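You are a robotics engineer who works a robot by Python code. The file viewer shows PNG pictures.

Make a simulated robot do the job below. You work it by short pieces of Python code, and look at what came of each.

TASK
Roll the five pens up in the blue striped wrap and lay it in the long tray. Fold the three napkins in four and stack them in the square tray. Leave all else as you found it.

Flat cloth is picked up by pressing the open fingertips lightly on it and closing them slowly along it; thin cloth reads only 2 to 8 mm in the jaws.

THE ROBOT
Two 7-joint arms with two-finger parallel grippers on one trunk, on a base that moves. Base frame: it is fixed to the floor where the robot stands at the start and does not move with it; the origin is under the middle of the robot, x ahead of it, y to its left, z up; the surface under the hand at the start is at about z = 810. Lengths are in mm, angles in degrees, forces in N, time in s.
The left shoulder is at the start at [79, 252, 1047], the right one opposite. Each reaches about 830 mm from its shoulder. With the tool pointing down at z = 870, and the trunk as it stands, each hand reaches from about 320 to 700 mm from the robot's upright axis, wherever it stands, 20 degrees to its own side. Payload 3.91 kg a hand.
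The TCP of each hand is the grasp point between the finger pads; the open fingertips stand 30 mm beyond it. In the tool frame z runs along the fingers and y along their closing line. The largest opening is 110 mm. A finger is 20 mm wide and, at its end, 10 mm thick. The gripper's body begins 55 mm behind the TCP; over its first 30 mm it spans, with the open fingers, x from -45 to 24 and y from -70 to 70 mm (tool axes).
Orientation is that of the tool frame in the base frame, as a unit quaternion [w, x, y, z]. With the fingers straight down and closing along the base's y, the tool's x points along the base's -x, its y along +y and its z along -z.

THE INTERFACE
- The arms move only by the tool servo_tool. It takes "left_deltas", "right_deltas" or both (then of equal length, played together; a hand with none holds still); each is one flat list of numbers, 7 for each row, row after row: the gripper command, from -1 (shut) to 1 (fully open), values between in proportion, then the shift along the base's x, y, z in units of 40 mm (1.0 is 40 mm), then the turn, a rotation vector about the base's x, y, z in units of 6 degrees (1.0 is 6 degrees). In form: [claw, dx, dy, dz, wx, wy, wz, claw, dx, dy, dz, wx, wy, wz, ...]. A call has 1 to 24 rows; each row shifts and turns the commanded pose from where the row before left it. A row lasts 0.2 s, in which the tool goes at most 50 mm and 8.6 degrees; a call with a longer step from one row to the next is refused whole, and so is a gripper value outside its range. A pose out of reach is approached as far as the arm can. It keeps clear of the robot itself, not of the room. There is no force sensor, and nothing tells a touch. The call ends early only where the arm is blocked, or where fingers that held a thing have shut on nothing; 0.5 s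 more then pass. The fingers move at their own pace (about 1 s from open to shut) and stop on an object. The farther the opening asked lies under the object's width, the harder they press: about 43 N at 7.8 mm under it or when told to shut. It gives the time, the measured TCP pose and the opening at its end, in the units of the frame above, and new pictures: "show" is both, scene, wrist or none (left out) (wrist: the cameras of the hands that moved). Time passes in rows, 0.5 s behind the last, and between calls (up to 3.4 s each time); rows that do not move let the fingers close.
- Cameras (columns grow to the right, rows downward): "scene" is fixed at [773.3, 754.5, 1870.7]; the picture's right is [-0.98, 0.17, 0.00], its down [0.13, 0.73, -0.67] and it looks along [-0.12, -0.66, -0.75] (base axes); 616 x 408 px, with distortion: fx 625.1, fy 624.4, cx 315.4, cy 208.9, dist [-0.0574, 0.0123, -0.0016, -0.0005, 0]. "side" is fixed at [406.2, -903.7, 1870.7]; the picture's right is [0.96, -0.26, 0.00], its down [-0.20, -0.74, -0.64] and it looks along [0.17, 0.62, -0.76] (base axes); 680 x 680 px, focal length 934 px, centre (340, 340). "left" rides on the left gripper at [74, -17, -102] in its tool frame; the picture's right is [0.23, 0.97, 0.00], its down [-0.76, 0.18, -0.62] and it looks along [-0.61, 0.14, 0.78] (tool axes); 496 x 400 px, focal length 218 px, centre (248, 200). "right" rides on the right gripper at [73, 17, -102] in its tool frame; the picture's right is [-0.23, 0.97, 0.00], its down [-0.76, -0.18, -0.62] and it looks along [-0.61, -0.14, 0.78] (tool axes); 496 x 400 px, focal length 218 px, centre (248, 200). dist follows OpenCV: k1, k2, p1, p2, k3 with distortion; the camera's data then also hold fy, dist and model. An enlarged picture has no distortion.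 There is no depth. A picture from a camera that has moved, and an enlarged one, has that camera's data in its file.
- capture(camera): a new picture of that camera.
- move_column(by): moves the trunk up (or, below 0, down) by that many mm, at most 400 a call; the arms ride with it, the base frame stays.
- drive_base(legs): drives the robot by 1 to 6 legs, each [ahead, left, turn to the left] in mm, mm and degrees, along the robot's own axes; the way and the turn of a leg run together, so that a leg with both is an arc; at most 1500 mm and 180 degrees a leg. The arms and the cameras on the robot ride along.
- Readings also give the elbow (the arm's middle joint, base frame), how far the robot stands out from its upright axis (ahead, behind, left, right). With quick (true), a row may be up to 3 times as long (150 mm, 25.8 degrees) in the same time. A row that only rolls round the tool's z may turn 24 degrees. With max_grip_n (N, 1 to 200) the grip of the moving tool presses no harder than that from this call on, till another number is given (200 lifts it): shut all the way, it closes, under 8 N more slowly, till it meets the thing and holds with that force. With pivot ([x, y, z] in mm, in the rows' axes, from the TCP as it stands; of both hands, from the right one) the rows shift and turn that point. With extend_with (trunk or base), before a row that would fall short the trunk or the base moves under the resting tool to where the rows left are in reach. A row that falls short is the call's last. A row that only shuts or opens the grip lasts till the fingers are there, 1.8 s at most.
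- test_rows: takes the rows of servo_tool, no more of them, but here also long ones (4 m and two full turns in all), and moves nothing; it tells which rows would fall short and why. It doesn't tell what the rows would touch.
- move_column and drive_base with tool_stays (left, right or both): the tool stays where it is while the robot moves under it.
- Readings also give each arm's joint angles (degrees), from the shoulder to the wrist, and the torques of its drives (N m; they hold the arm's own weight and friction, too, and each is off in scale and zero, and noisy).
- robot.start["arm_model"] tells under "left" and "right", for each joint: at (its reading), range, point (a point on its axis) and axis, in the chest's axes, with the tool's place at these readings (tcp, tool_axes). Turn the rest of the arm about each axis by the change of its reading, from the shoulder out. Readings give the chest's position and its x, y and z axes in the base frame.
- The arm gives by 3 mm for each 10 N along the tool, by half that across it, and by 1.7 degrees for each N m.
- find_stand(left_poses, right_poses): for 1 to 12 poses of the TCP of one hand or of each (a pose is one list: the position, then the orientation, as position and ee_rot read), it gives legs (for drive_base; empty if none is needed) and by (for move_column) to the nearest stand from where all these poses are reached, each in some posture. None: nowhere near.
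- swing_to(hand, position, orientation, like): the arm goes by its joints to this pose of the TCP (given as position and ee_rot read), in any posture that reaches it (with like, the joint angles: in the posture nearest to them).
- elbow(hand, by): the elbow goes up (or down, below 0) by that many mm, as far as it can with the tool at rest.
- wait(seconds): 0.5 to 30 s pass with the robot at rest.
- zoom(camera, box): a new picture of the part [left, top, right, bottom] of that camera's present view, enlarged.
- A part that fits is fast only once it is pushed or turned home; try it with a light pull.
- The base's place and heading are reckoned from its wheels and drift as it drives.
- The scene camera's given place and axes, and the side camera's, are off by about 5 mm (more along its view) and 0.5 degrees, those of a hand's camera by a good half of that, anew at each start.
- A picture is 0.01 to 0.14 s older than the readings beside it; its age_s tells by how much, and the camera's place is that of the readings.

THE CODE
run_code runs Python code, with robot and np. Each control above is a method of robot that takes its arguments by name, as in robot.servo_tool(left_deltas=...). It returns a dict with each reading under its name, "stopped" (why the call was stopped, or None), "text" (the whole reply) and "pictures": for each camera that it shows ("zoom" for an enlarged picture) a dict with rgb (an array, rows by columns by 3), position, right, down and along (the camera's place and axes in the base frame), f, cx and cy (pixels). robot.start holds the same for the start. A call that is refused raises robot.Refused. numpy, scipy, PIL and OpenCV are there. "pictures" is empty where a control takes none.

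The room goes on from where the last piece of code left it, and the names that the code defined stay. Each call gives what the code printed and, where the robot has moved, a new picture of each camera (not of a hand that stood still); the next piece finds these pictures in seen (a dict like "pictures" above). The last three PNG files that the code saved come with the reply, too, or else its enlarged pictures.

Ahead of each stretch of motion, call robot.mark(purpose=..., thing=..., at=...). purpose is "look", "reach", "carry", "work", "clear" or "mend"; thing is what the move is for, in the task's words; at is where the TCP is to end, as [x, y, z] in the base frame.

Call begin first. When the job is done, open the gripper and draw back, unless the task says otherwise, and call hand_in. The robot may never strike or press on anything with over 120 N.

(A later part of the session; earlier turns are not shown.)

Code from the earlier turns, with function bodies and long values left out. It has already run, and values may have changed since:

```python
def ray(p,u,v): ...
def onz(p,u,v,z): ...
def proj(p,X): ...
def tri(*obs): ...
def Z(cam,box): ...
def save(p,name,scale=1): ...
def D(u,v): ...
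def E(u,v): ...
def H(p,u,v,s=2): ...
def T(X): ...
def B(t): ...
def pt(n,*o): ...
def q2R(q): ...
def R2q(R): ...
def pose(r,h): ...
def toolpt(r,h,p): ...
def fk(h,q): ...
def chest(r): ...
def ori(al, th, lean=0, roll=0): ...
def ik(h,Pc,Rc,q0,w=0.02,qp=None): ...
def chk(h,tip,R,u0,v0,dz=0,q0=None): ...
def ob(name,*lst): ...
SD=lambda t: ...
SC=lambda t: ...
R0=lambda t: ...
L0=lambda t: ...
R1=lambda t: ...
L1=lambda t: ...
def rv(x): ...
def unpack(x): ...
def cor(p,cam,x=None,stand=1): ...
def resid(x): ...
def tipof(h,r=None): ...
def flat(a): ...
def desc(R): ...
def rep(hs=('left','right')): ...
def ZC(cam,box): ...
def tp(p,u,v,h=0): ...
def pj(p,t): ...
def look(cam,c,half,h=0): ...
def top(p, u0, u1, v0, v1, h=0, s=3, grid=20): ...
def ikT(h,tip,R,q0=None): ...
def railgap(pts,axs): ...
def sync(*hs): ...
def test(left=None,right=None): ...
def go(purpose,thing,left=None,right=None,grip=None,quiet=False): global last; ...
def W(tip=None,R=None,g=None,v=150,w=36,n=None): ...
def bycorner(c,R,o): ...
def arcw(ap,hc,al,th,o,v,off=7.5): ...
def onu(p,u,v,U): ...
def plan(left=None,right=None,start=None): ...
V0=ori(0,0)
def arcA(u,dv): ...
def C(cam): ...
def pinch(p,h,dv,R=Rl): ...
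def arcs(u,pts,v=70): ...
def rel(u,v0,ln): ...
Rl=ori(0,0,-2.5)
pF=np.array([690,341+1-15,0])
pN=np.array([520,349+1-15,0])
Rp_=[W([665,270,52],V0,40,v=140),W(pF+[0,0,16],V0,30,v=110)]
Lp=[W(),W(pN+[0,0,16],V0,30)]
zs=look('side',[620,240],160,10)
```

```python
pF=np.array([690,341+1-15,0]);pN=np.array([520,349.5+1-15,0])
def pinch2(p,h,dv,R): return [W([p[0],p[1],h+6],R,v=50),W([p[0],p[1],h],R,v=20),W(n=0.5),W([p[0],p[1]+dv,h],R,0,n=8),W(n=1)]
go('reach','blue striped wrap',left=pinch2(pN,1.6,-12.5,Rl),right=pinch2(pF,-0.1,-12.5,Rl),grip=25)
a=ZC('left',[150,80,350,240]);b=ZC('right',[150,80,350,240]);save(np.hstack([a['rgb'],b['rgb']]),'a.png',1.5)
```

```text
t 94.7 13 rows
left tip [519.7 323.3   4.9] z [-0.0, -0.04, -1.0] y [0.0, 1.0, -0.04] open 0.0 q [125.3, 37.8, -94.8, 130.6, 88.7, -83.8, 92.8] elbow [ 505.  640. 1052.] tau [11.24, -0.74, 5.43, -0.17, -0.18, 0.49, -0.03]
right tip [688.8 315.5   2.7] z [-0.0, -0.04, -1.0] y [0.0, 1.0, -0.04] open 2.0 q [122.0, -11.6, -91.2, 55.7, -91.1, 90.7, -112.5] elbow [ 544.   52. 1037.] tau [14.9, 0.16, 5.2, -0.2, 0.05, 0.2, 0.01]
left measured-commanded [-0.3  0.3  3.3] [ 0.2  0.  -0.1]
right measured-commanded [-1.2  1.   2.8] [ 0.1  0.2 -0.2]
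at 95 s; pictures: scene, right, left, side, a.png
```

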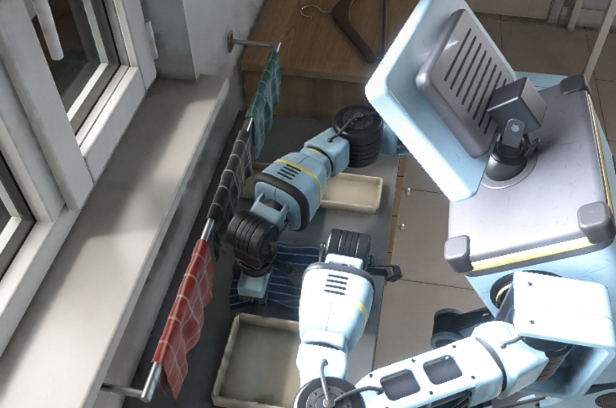

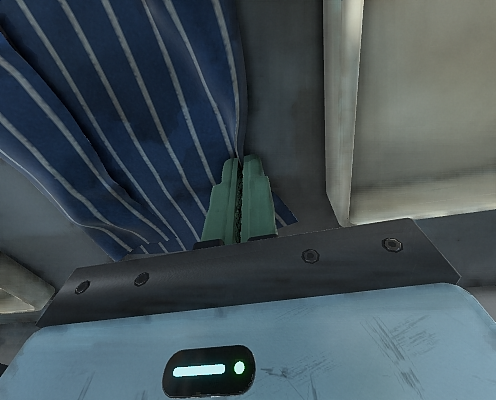

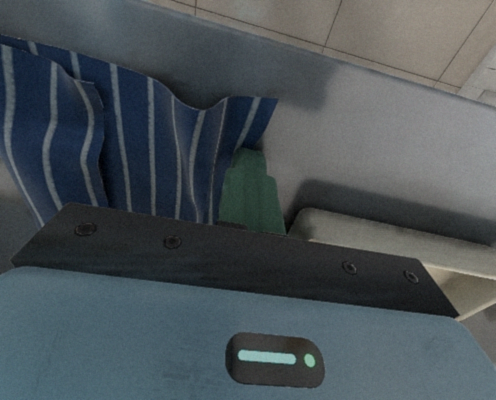

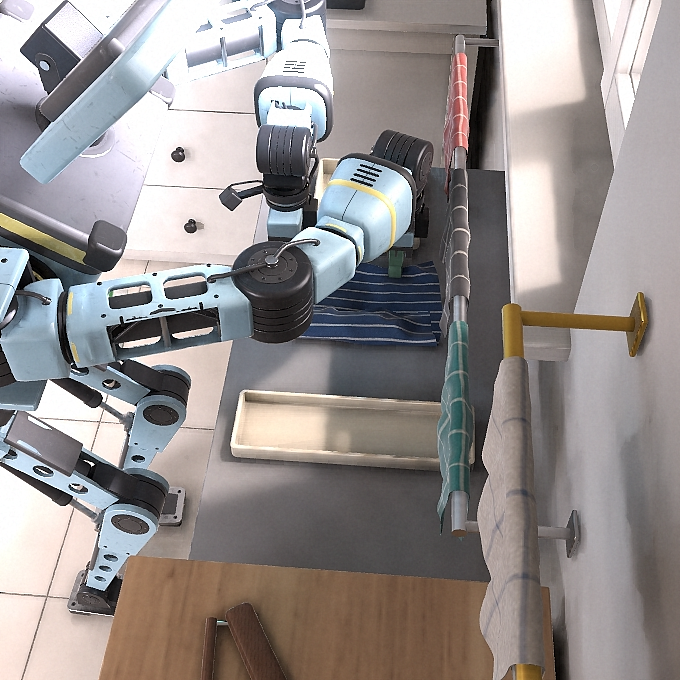

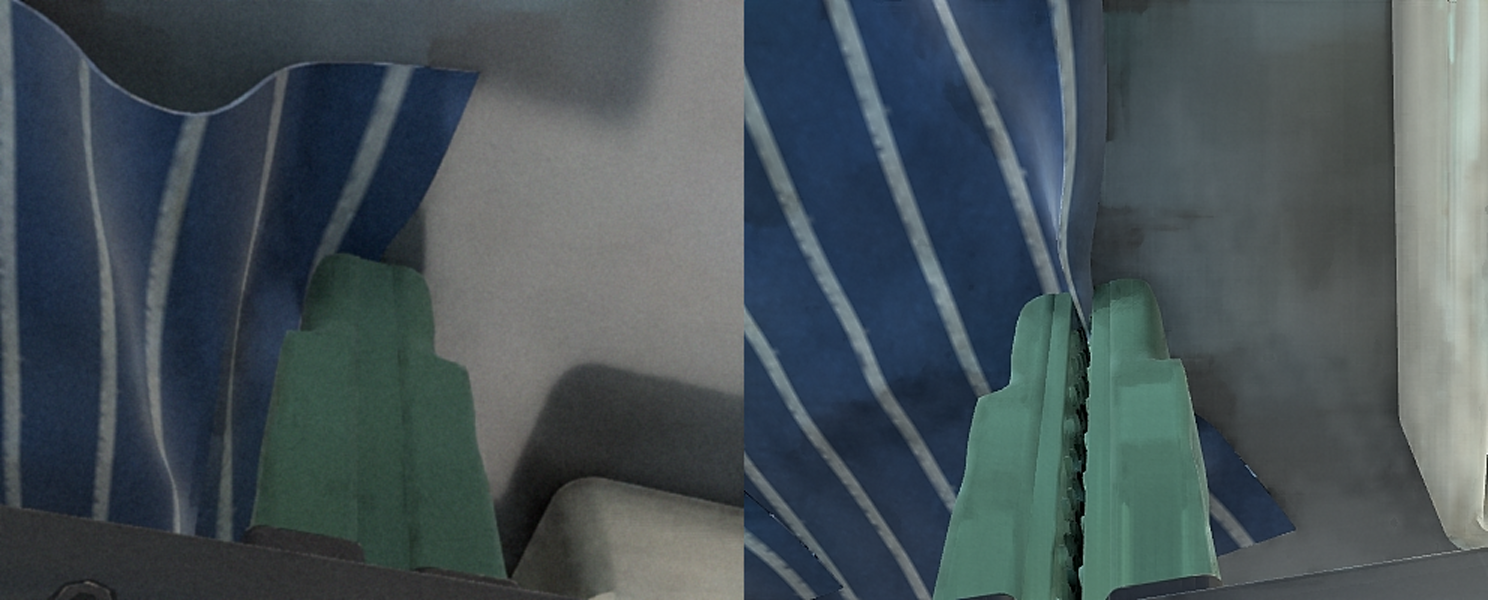

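```python
go('mend','blue striped wrap',left=[W([520,323,14],V0,0,v=50),W([520,328,17],V0,30,n=3)])
a=ZC('left',[130,60,380,260]);save(a,'a.png',2);save(top(a,460,600,240,400,h=2,s=4),'b.png')
```

```text
t 95.9 5 rows
left tip [519.  327.5  17.7] z [0.0, -0.0, -1.0] y [0.0, 1.0, -0.0] open 29.9 q [127.1, 37.0, -94.0, 130.6, 91.0, -86.5, 93.5] elbow [ 508.  637. 1061.] tau [13.94, 0.47, 7.61, -0.54, -0.1, 0.04, -0.02]
left measured-commanded [-1.  -0.5  0.7] [-0.2 -0.2 -0.1]
at 96 s; pictures: scene, left, side, a.png, b.png
```

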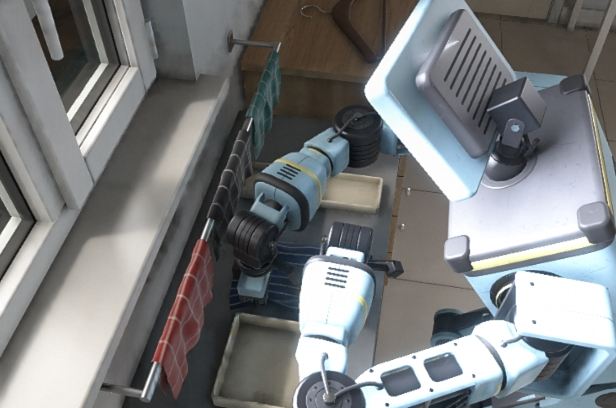

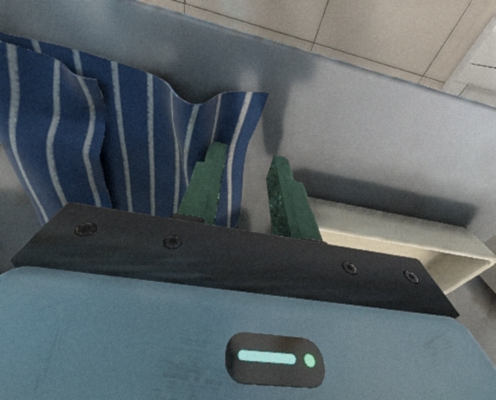

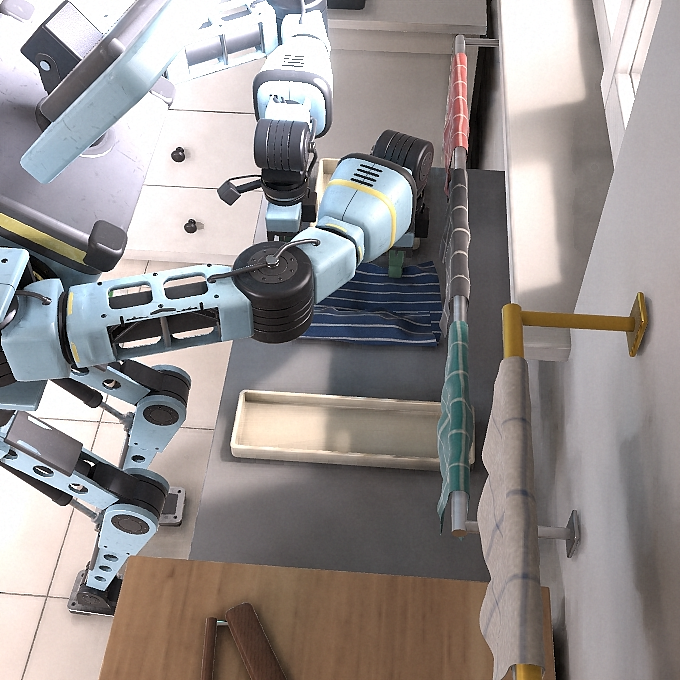

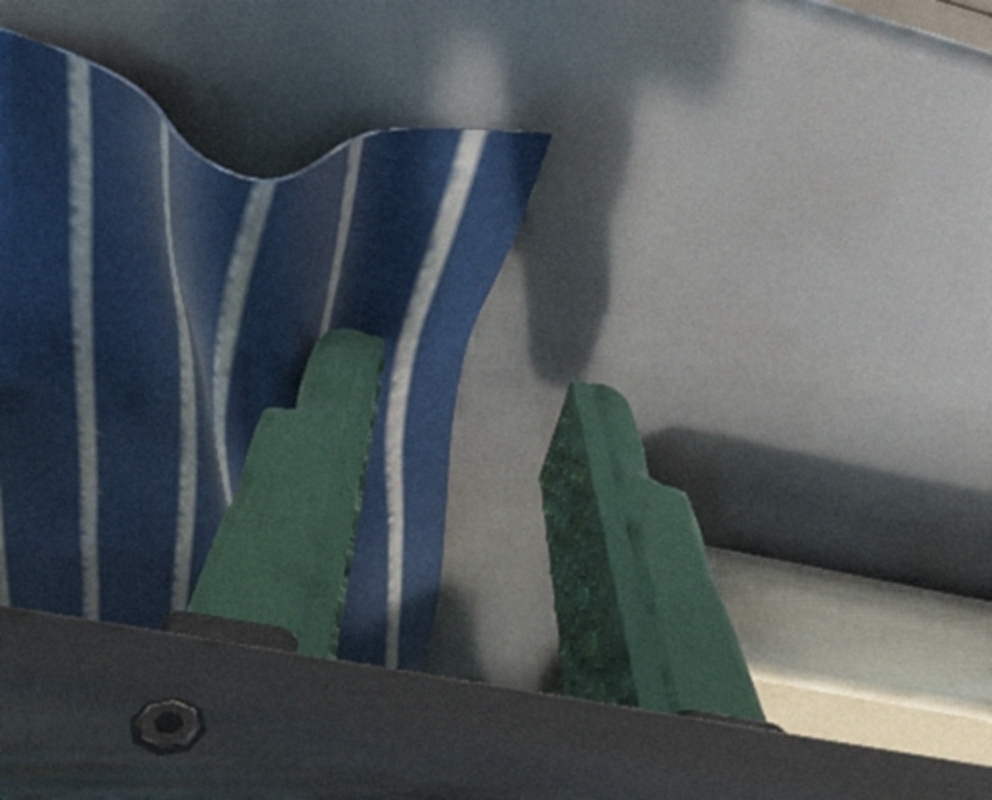

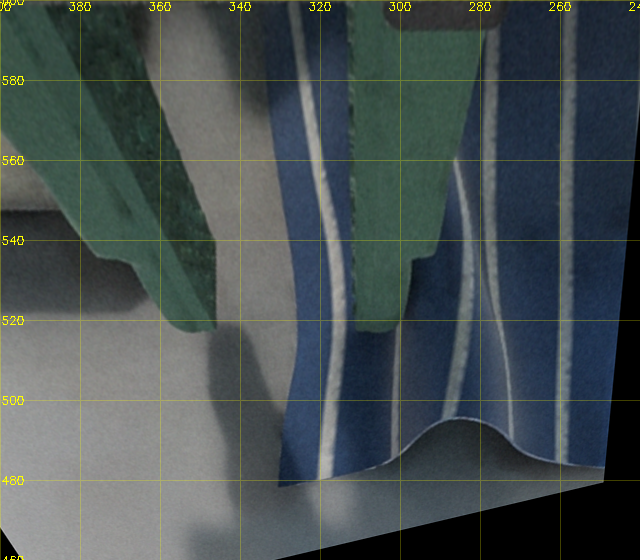

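```python
go('mend','blue striped wrap',left=[W([520,314,20],V0,30,v=50),W([520,313,6],V0,30,v=30),W([520,313,0.8],V0,v=20),W(n=1)])
a=ZC('left',[150,80,350,240]);save(a,'a.png',2)
```

```text
t 97.5 7 rows
left tip [519.1 312.2   4.6] z [0.01, -0.01, -1.0] y [0.0, 1.0, -0.01] open 29.9 q [125.3, 34.1, -94.8, 129.3, 88.7, -85.8, 95.2] elbow [ 516.  622. 1052.] tau [10.84, -0.21, 5.18, 0.03, -0.13, 0.32, -0.07]
left measured-commanded [-0.9 -0.8  3.8] [-0.4 -0.3 -0.1]
at 98 s; pictures: scene, left, side, a.png
```

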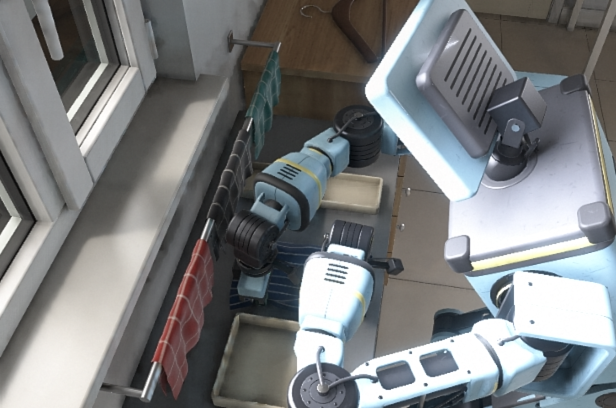

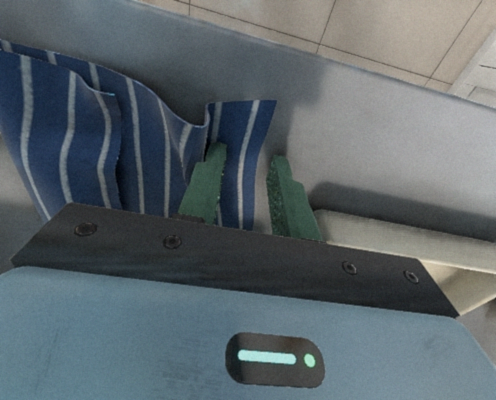

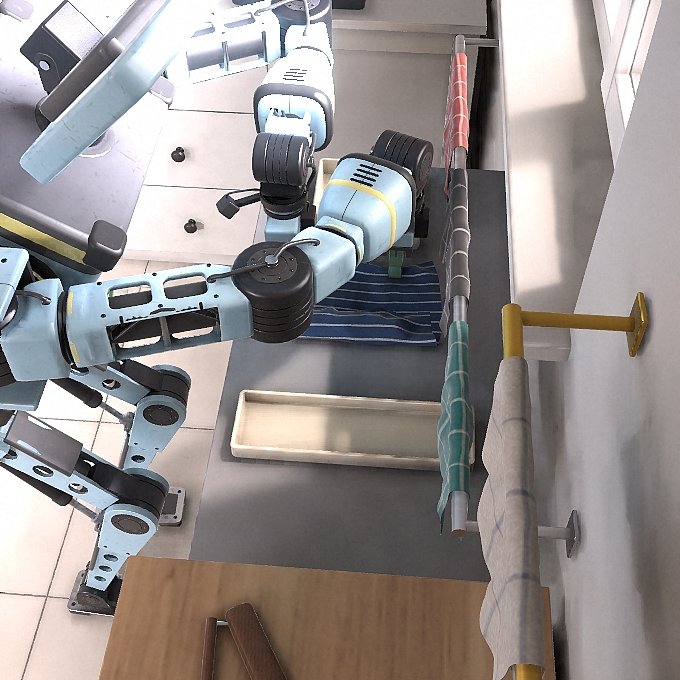

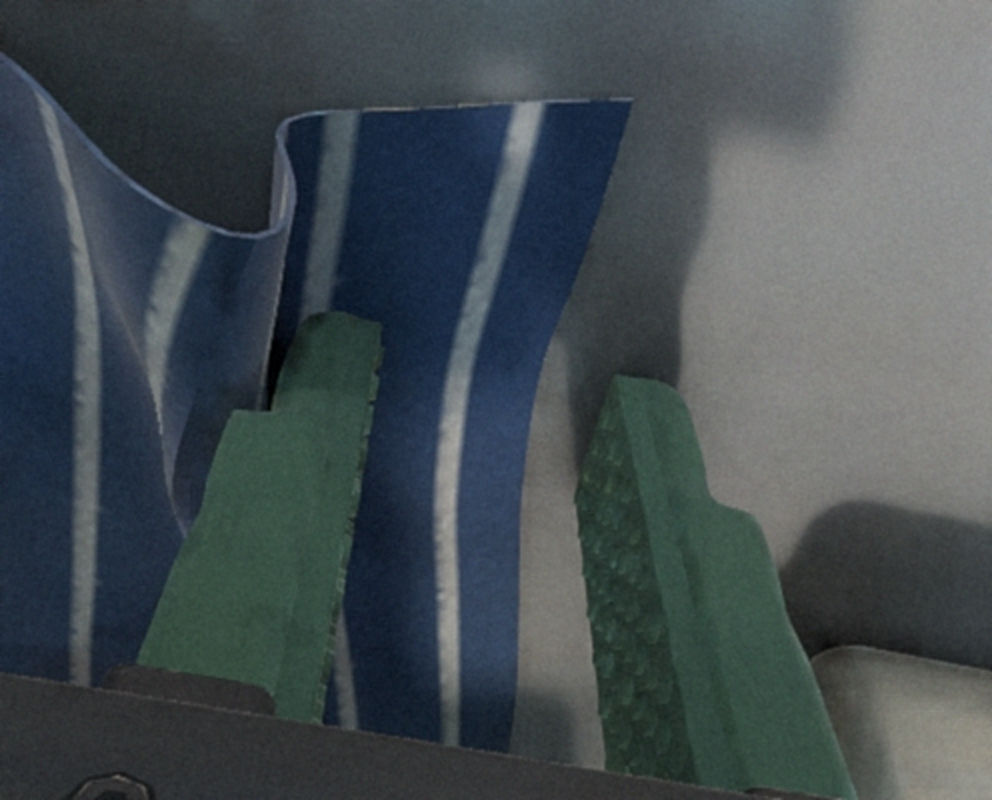

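```python
go('mend','blue striped wrap',left=[W([520,313,0.8],V0,0,n=8),W(n=1)],grip=25)
a=ZC('left',[150,80,350,240]);save(a,'a.png',2)
```

```text
t 100.9 9 rows
left tip [519.6 312.    4.8] z [0.0, -0.0, -1.0] y [0.0, 1.0, -0.0] open 1.7 q [126.5, 33.8, -95.7, 129.0, 89.4, -85.2, 95.1] elbow [ 517.  620. 1056.] tau [10.68, -0.39, 4.93, -0.15, 0.02, -0.04, -0.05]
left measured-commanded [-0.4 -1.   4. ] [-0.1 -0.1 -0.1]
at 101 s; pictures: scene, left, side, a.png
```

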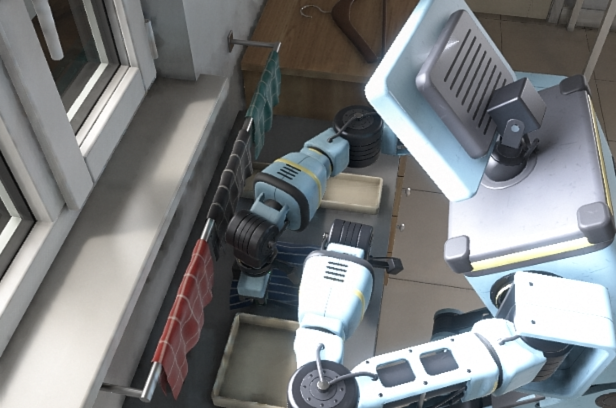

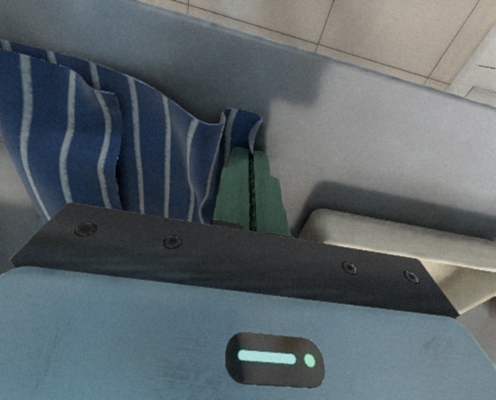

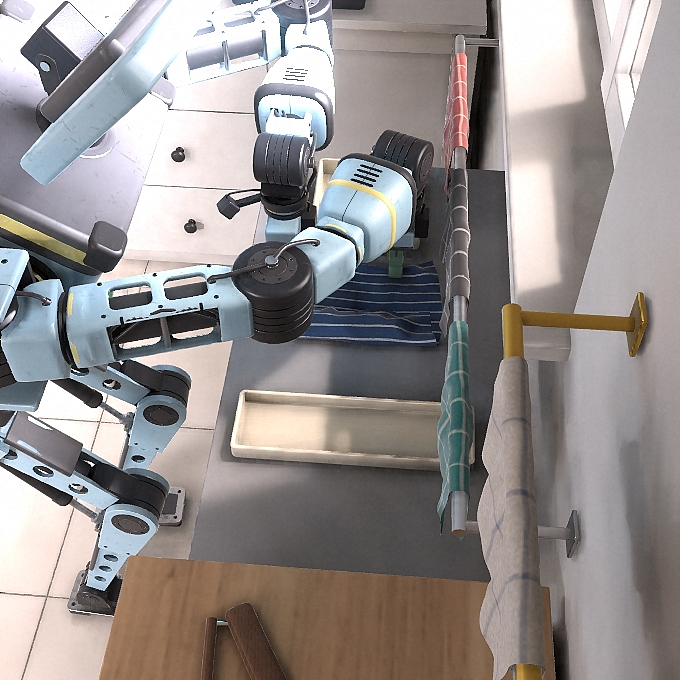

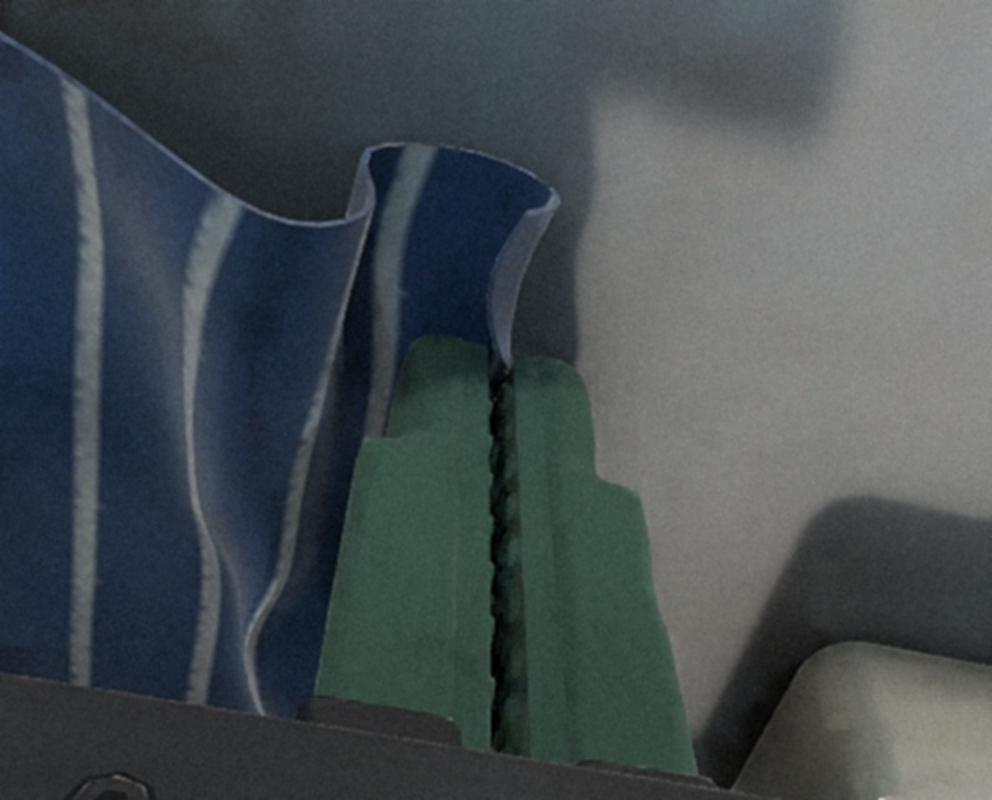

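```python
Lp=arcs(520,[(316,30,0),(298,72,0),(264,100,3),(224,106,8),(184,90,14),(156,60,20),(146,36,23)],v=90)
Rp_=arcs(690,[(311,28,0),(292,66,0),(260,91,3),(224,96,8),(187,82,14),(161,55,20),(152,34,23)],v=90)
test(left=Lp+arcs(520,[(148,14,25)]),right=Rp_+arcs(690,[(152,14,25)]))
go('work','blue striped wrap',left=Lp,right=Rp_)
a=ZC('left',[130,40,430,280]);b=ZC('right',[130,40,430,280]);save(np.hstack([a['rgb'],b['rgb']]),'a.png',1.5);save(look('scene',[620,200],150,10),'b.png',1.5)
```

```text
18 rows every row is in reach
t 104.6 16 rows
left tip [519.2 145.6  36.6] z [0.0, 0.39, -0.92] y [0.0, 0.92, 0.39] open 1.7 q [133.6, -11.8, -99.4, 89.6, 104.0, -101.4, 99.2] elbow [ 539.  362. 1100.] tau [14.24, 2.55, 8.21, -1.38, 0.05, -0.21, 0.06]
right tip [689.4 151.5  34.8] z [-0.01, 0.39, -0.92] y [0.0, 0.92, 0.39] open 2.0 q [113.7, 30.7, -77.5, 94.2, -86.4, 78.2, -118.4] elbow [ 522. -189. 1004.] tau [17.35, 0.6, 9.32, 0.99, 0.09, -0.34, 0.05]
left measured-commanded [-0.8 -0.4  0.6] [ 0.  -0.1 -0.3]
right measured-commanded [-0.6 -0.5  0.8] [-0.3  0.6  0.1]
at 105 s; pictures: scene, right, left, side, a.png, b.png
```

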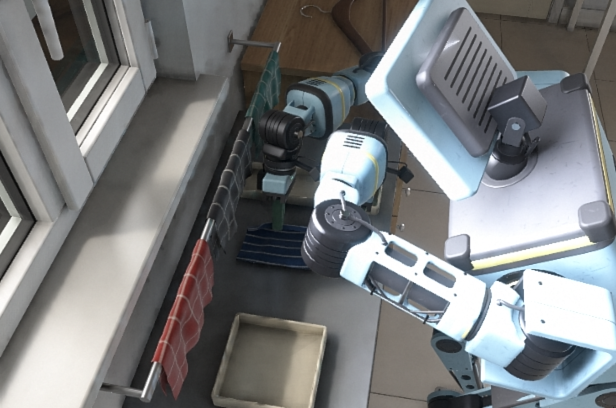

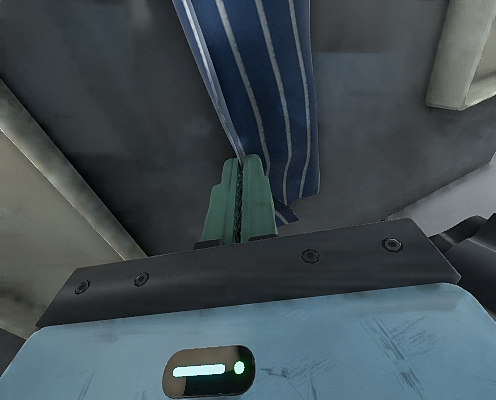

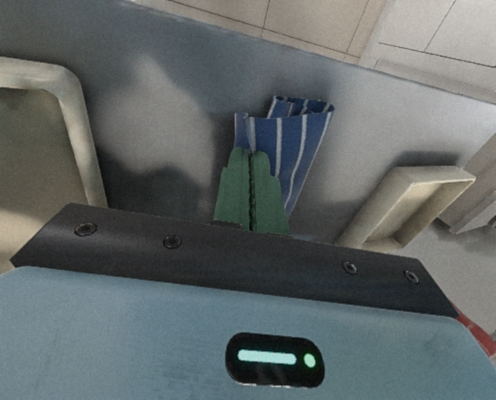

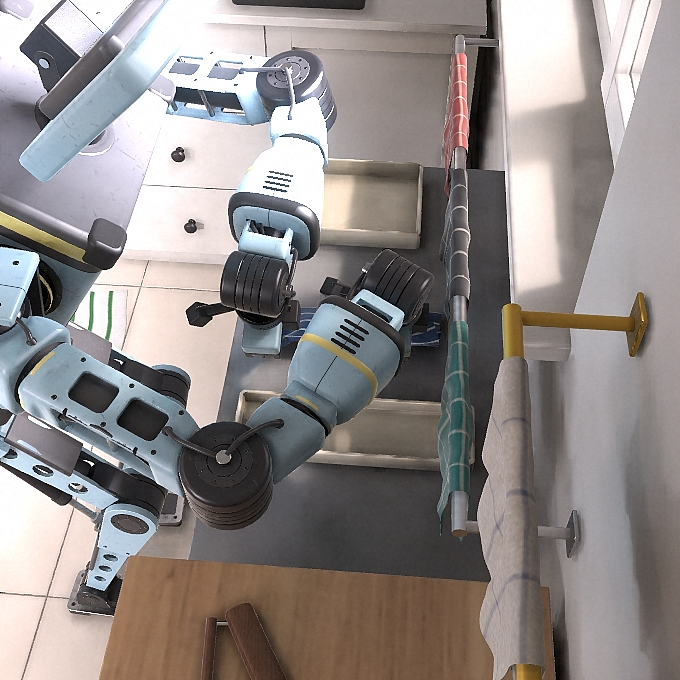

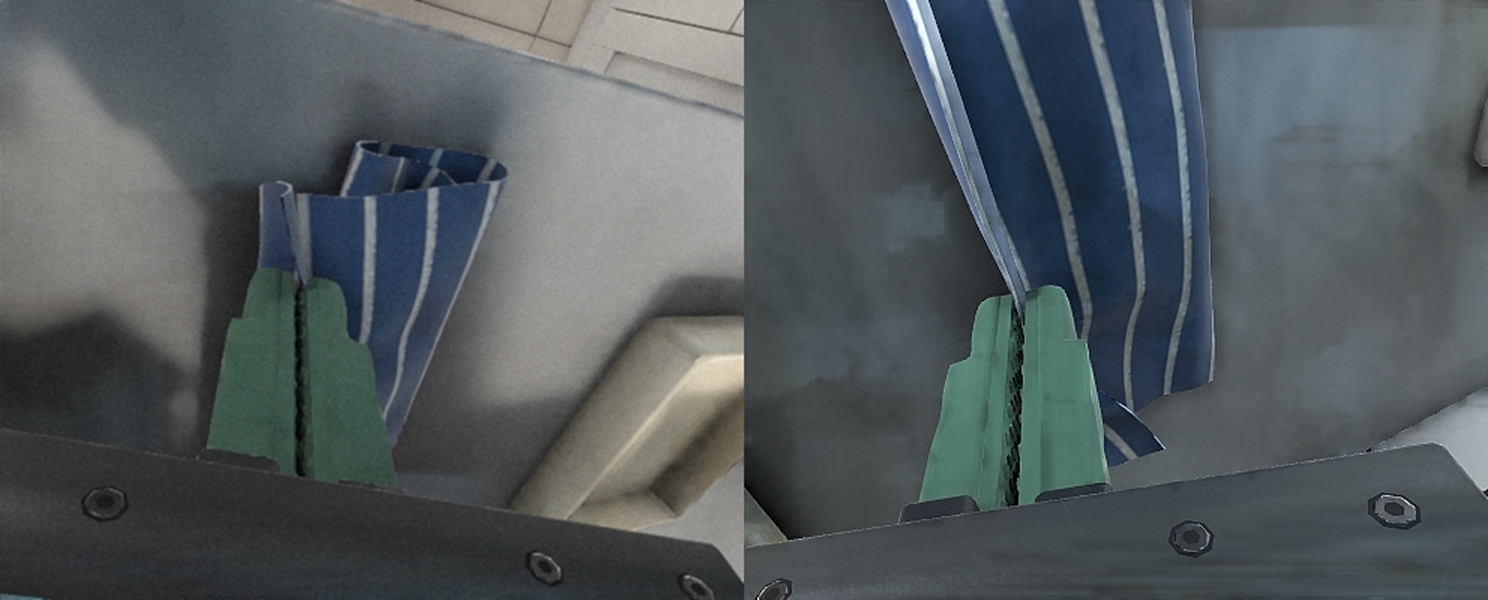

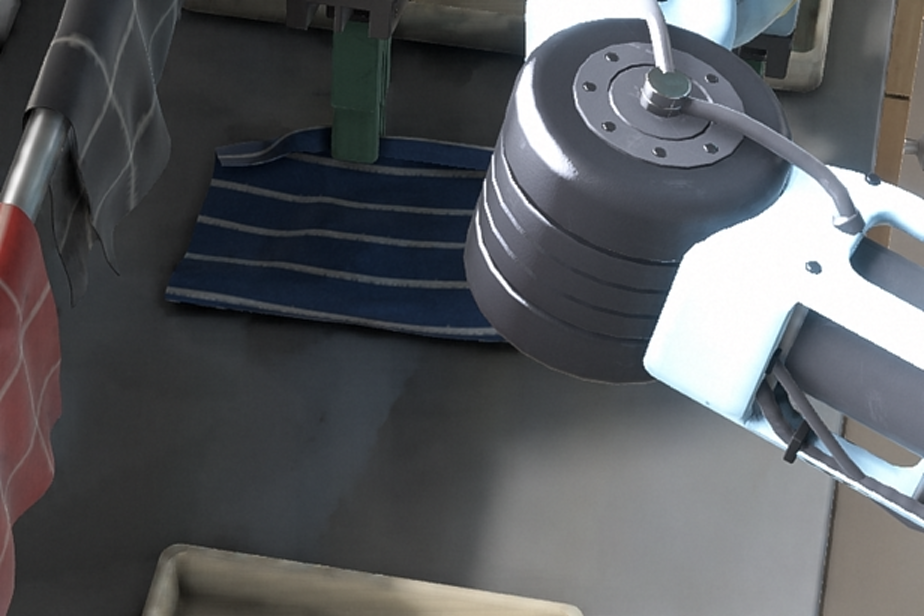

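```python
save(np.hstack([top(p,450,780,100,280,h=h,s=2.6) for p,h in((C('left'),10),(C('right'),10),(look('scene',[620,200],150,10),10),(look('side',[620,200],150,10),10))]),'b.png')
```

```text
at 105 s; pictures: b.png
```

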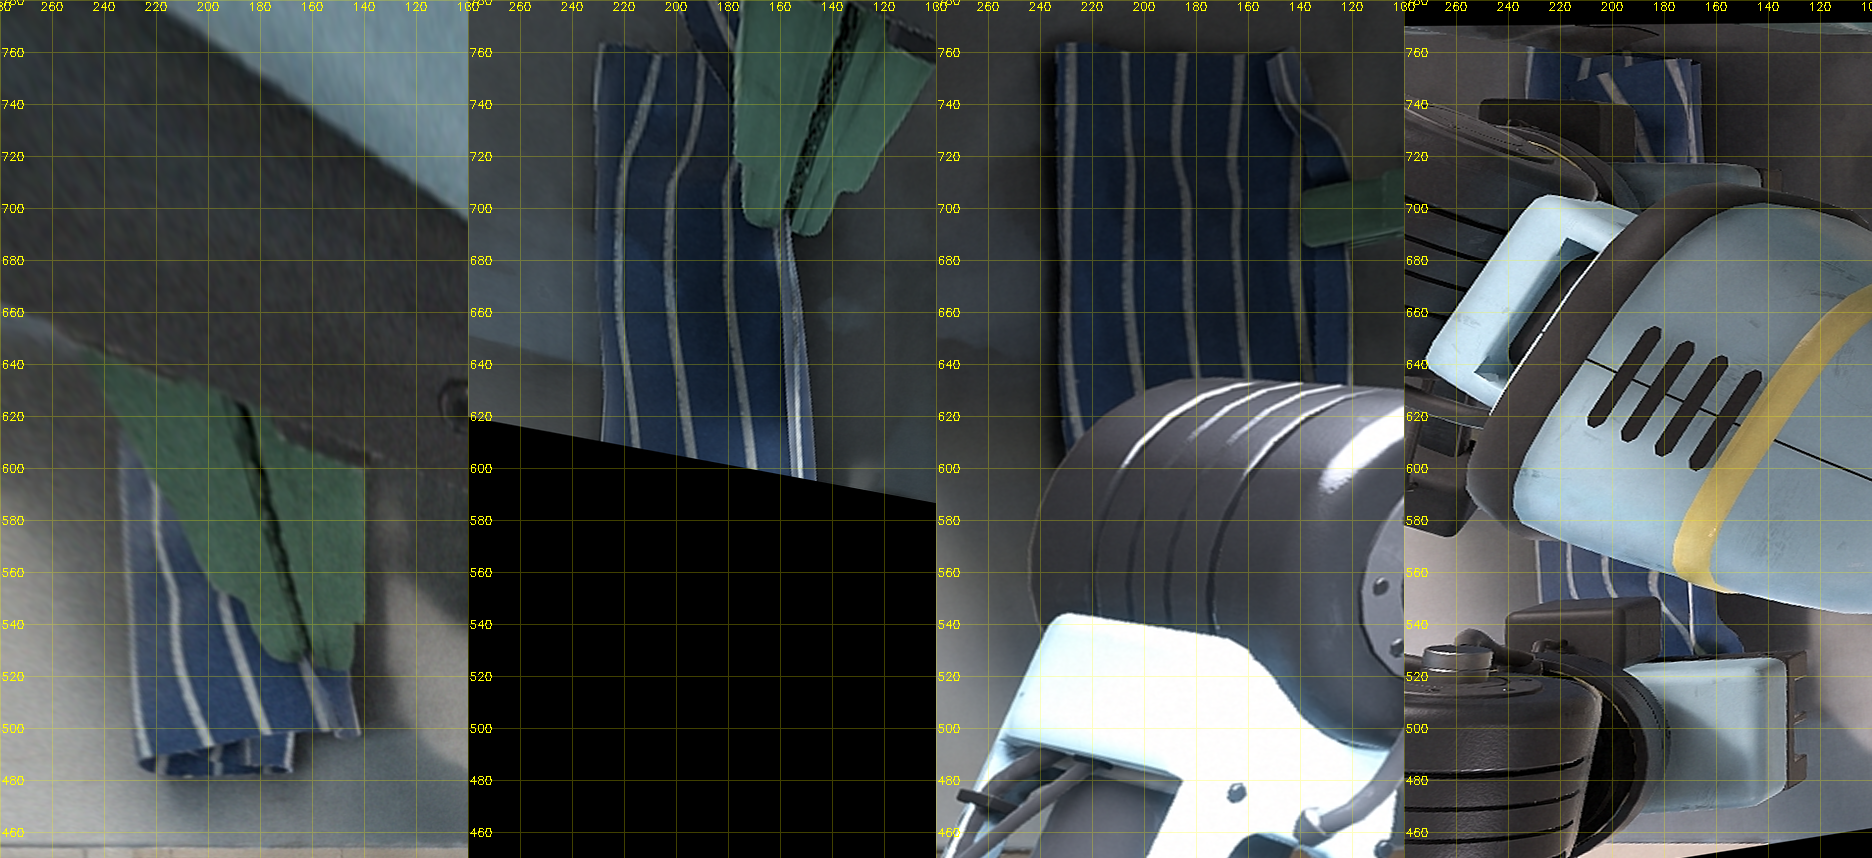

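```python
Lp=arcs(520,[(135,24,22),(132,14,21)],v=45);Rp_=arcs(690,[(142,24,21),(140,14,20)],v=45)
test(left=Lp,right=Rp_)
go('work','blue striped wrap',left=Lp,right=Rp_)
save(np.hstack([top(p,450,780,100,280,h=h,s=2.6) for p,h in((C('left'),10),(C('right'),10),(look('scene',[620,200],150,10),10))]),'b.png')
```

```text
3 rows every row is in reach
t 105.7 3 rows
left tip [519.7 131.2  13.7] z [0.0, 0.36, -0.93] y [-0.0, 0.93, 0.36] open 1.7 q [128.5, -12.7, -98.2, 87.8, 99.0, -101.5, 100.0] elbow [ 541.  358. 1071.] tau [14.82, 1.75, 8.41, -0.21, 0.27, -0.28, -0.1]
right tip [689.3 139.8  14.4] z [-0.01, 0.34, -0.94] y [0.0, 0.94, 0.34] open 2.0 q [113.1, 31.2, -79.2, 94.2, -88.3, 78.7, -118.7] elbow [ 521. -191.  999.] tau [17.29, 0.29, 9.13, 0.9, 0.07, -0.38, -0.01]
left measured-commanded [-0.3 -0.8 -0.3] [-0.1 -0.2  0.1]
right measured-commanded [-0.7 -0.2  0.4] [0.  0.5 0.2]
at 106 s; pictures: scene, right, left, side, b.png
```

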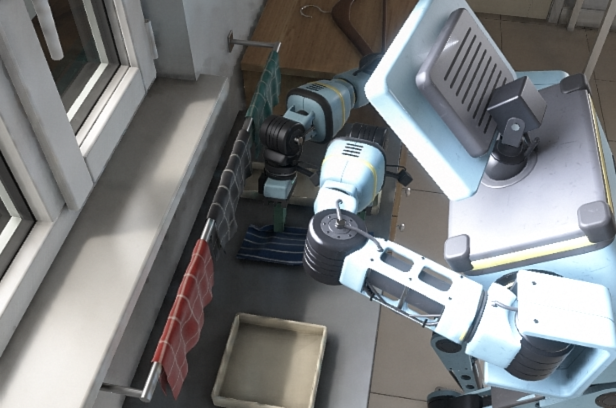

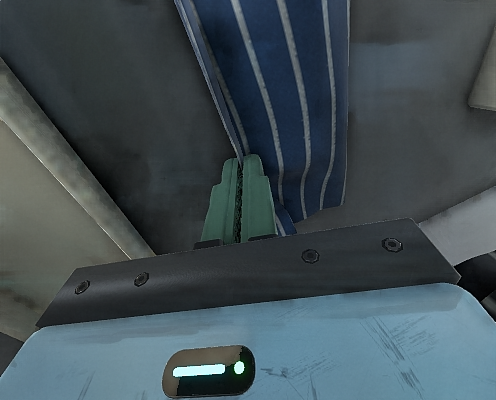

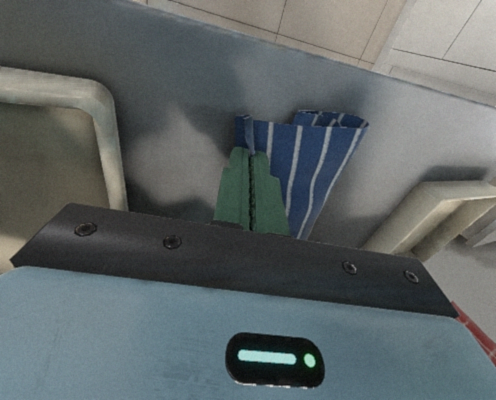

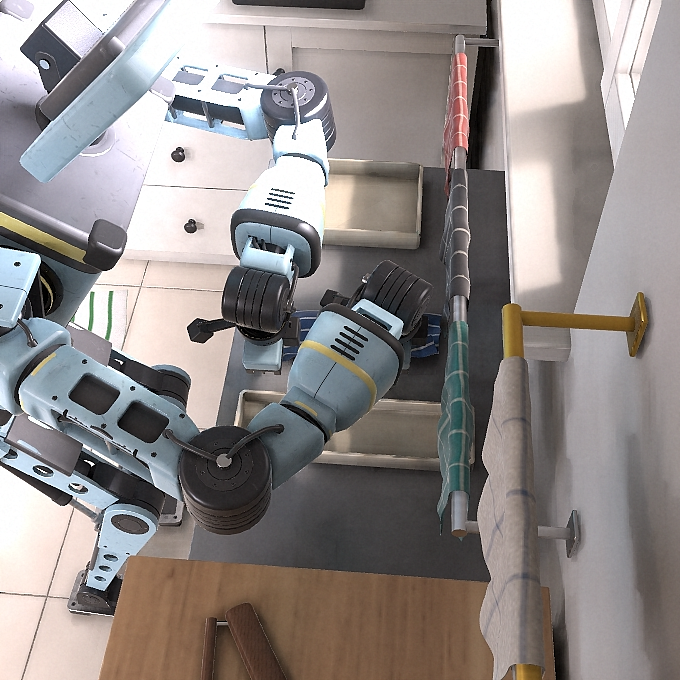

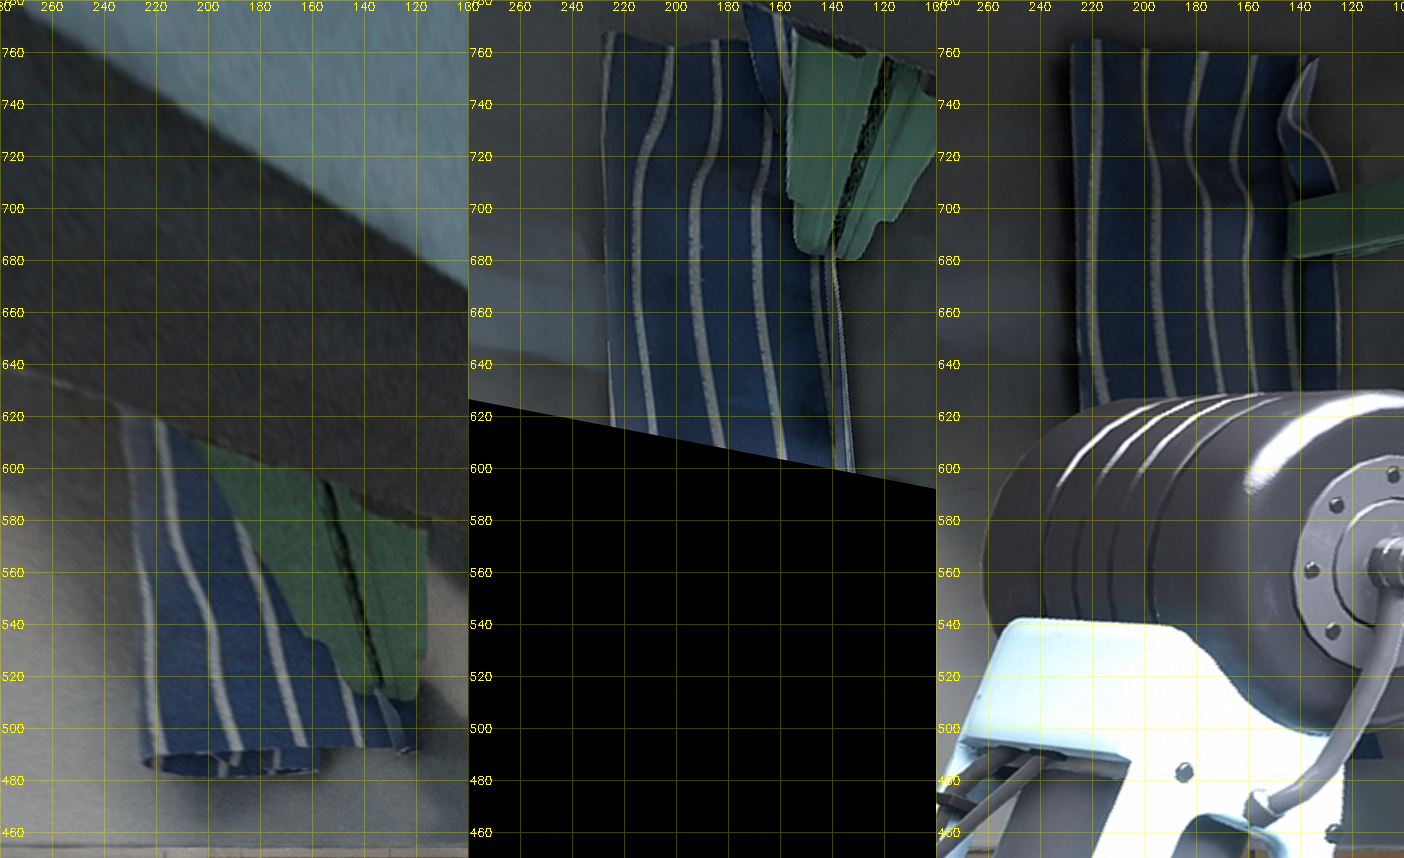

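```python
def rel2(u,v0,ln): return [W([u,v0-10,18],ori(0,0,ln-3),22,v=40,n=2),W([u,v0-30,13],ori(0,0,6),26,v=60),W([u,v0-36,52],V0,30,v=100)]
Lp=rel2(520,132,21);Rp_=rel2(690,140,20)
test(left=Lp,right=Rp_)
go('clear','blue striped wrap',left=Lp,right=Rp_,quiet=True)
Lp=[W([510,230,90],V0,36,v=190),W([520,345,110],V0,40,v=190)];Rp_=[W([675,125,56],V0,55),W([618,187,48],V0,86)]
test(left=Lp,right=Rp_)
go('reach','rolled wrap',left=Lp,right=Rp_)
save(np.hstack([top(p,450,780,80,260,h=h,s=2.6) for p,h in((C('left'),10),(C('right'),10),(look('scene',[620,180],150,10),10),(look('side',[620,180],150,10),10))]),'b.png')
```

```text
6 rows every row is in reach
7 rows every row is in reach
t 109.4 7 rows
left tip [519.3 343.9 110.5] z [0.0, -0.0, -1.0] y [-0.0, 1.0, -0.0] open 38.9 q [131.9, 39.7, -81.1, 129.4, 104.2, -96.6, 91.0] elbow [ 495.  650. 1093.] tau [13.97, -0.24, 7.01, -2.71, -0.03, -0.05, -0.04]
right tip [617.6 186.5  48.4] z [-0.01, 0.0, -1.0] y [0.0, 1.0, 0.0] open 86.4 q [122.3, 17.0, -84.1, 99.6, -89.2, 95.7, -97.0] elbow [ 551. -113. 1045.] tau [16.1, -0.1, 9.3, 0.04, 0.14, 0.0, 0.0]
left measured-commanded [-0.7 -1.1  0.5] [-0.2 -0.2  0.1]
right measured-commanded [-0.4 -0.5  0.4] [ 0.1  0.7 -0.3]
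at 109 s; pictures: scene, right, left, side, b.png
```

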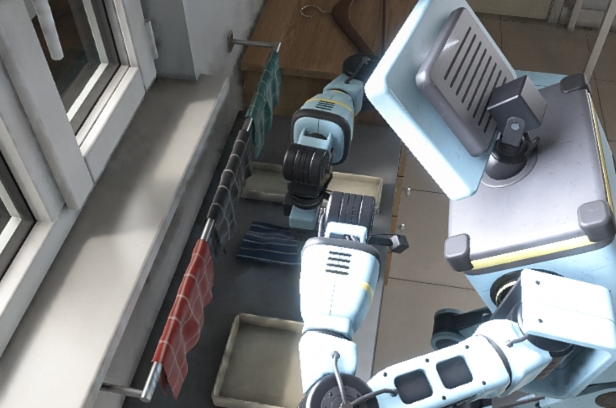

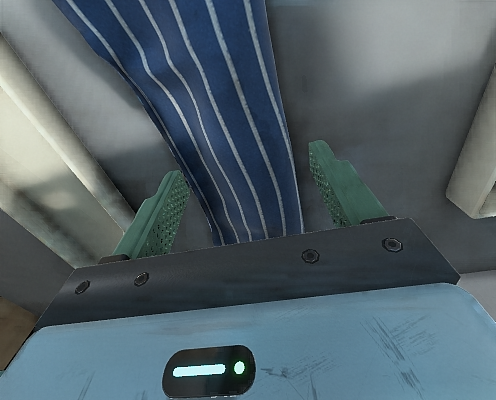

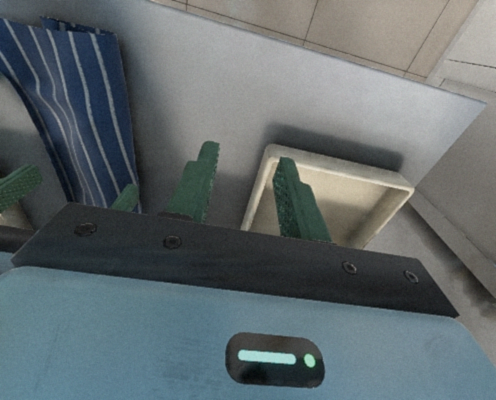

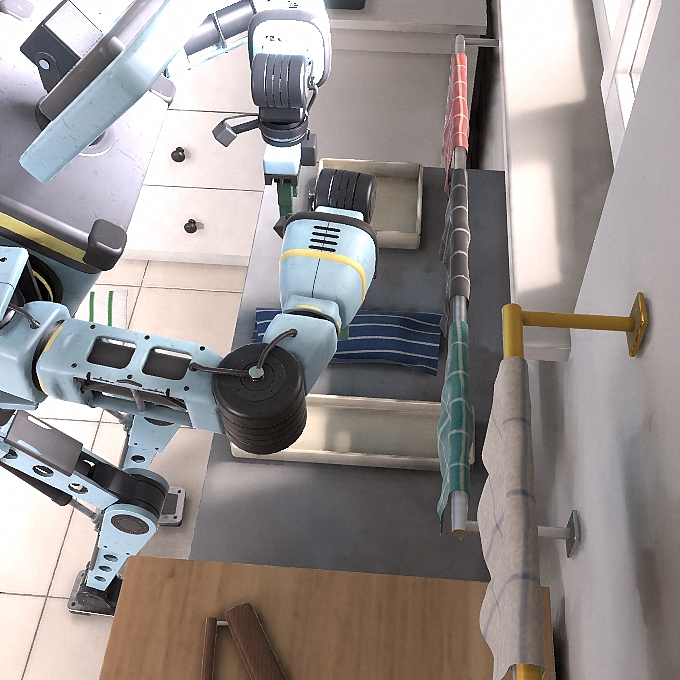

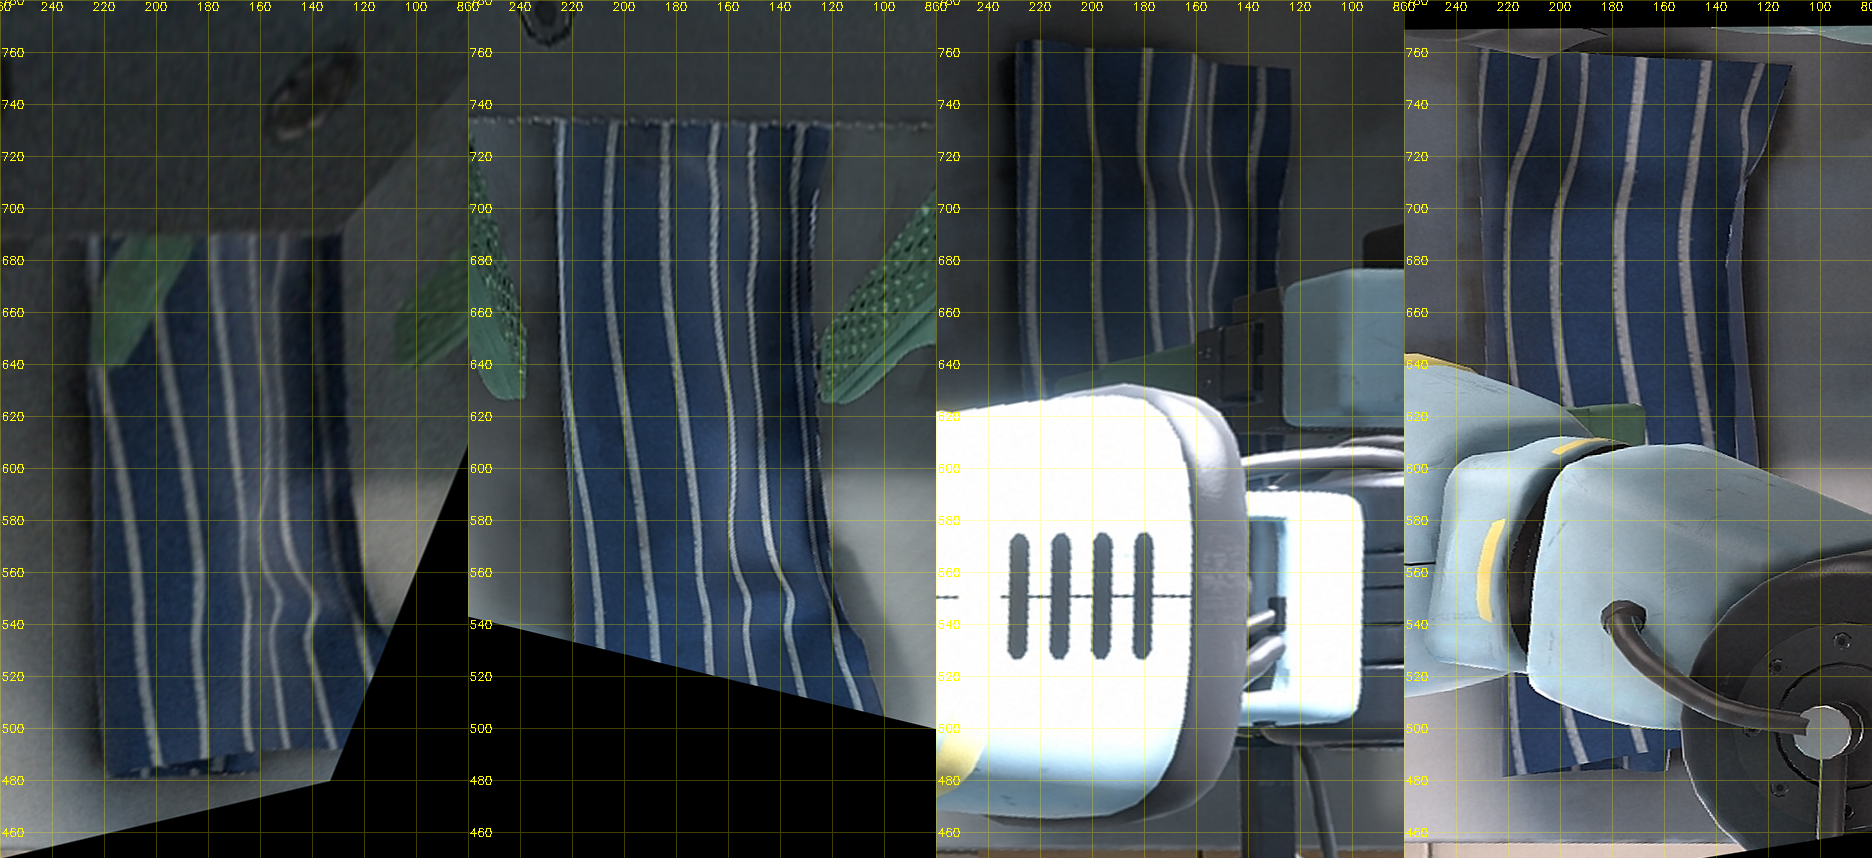

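```python
go('reach','rolled wrap',right=[W([618,189,30],V0,80,v=70),W([618,189,6],V0,80,v=45),W([618,189,6],V0,30,n=8),W(n=2)],grip=10)
save(ZC('right',[110,0,400,232]),'a.png',2);save(ZC('left',[0,0,200,210]),'b.png',2)
```

```text
t 114.1 14 rows
right tip [617.8 188.7   7.6] z [-0.01, 0.0, -1.0] y [0.0, 1.0, 0.0] open 42.9 q [118.6, 16.9, -86.9, 99.6, -93.4, 92.6, -97.1] elbow [ 551. -112. 1023.] tau [15.28, -0.23, 7.93, 0.3, 0.16, 0.02, 0.01]
right measured-commanded [-0.2 -0.3  1.6] [ 0.   0.6 -0.3]
at 114 s; pictures: scene, right, side, a.png, b.png
```

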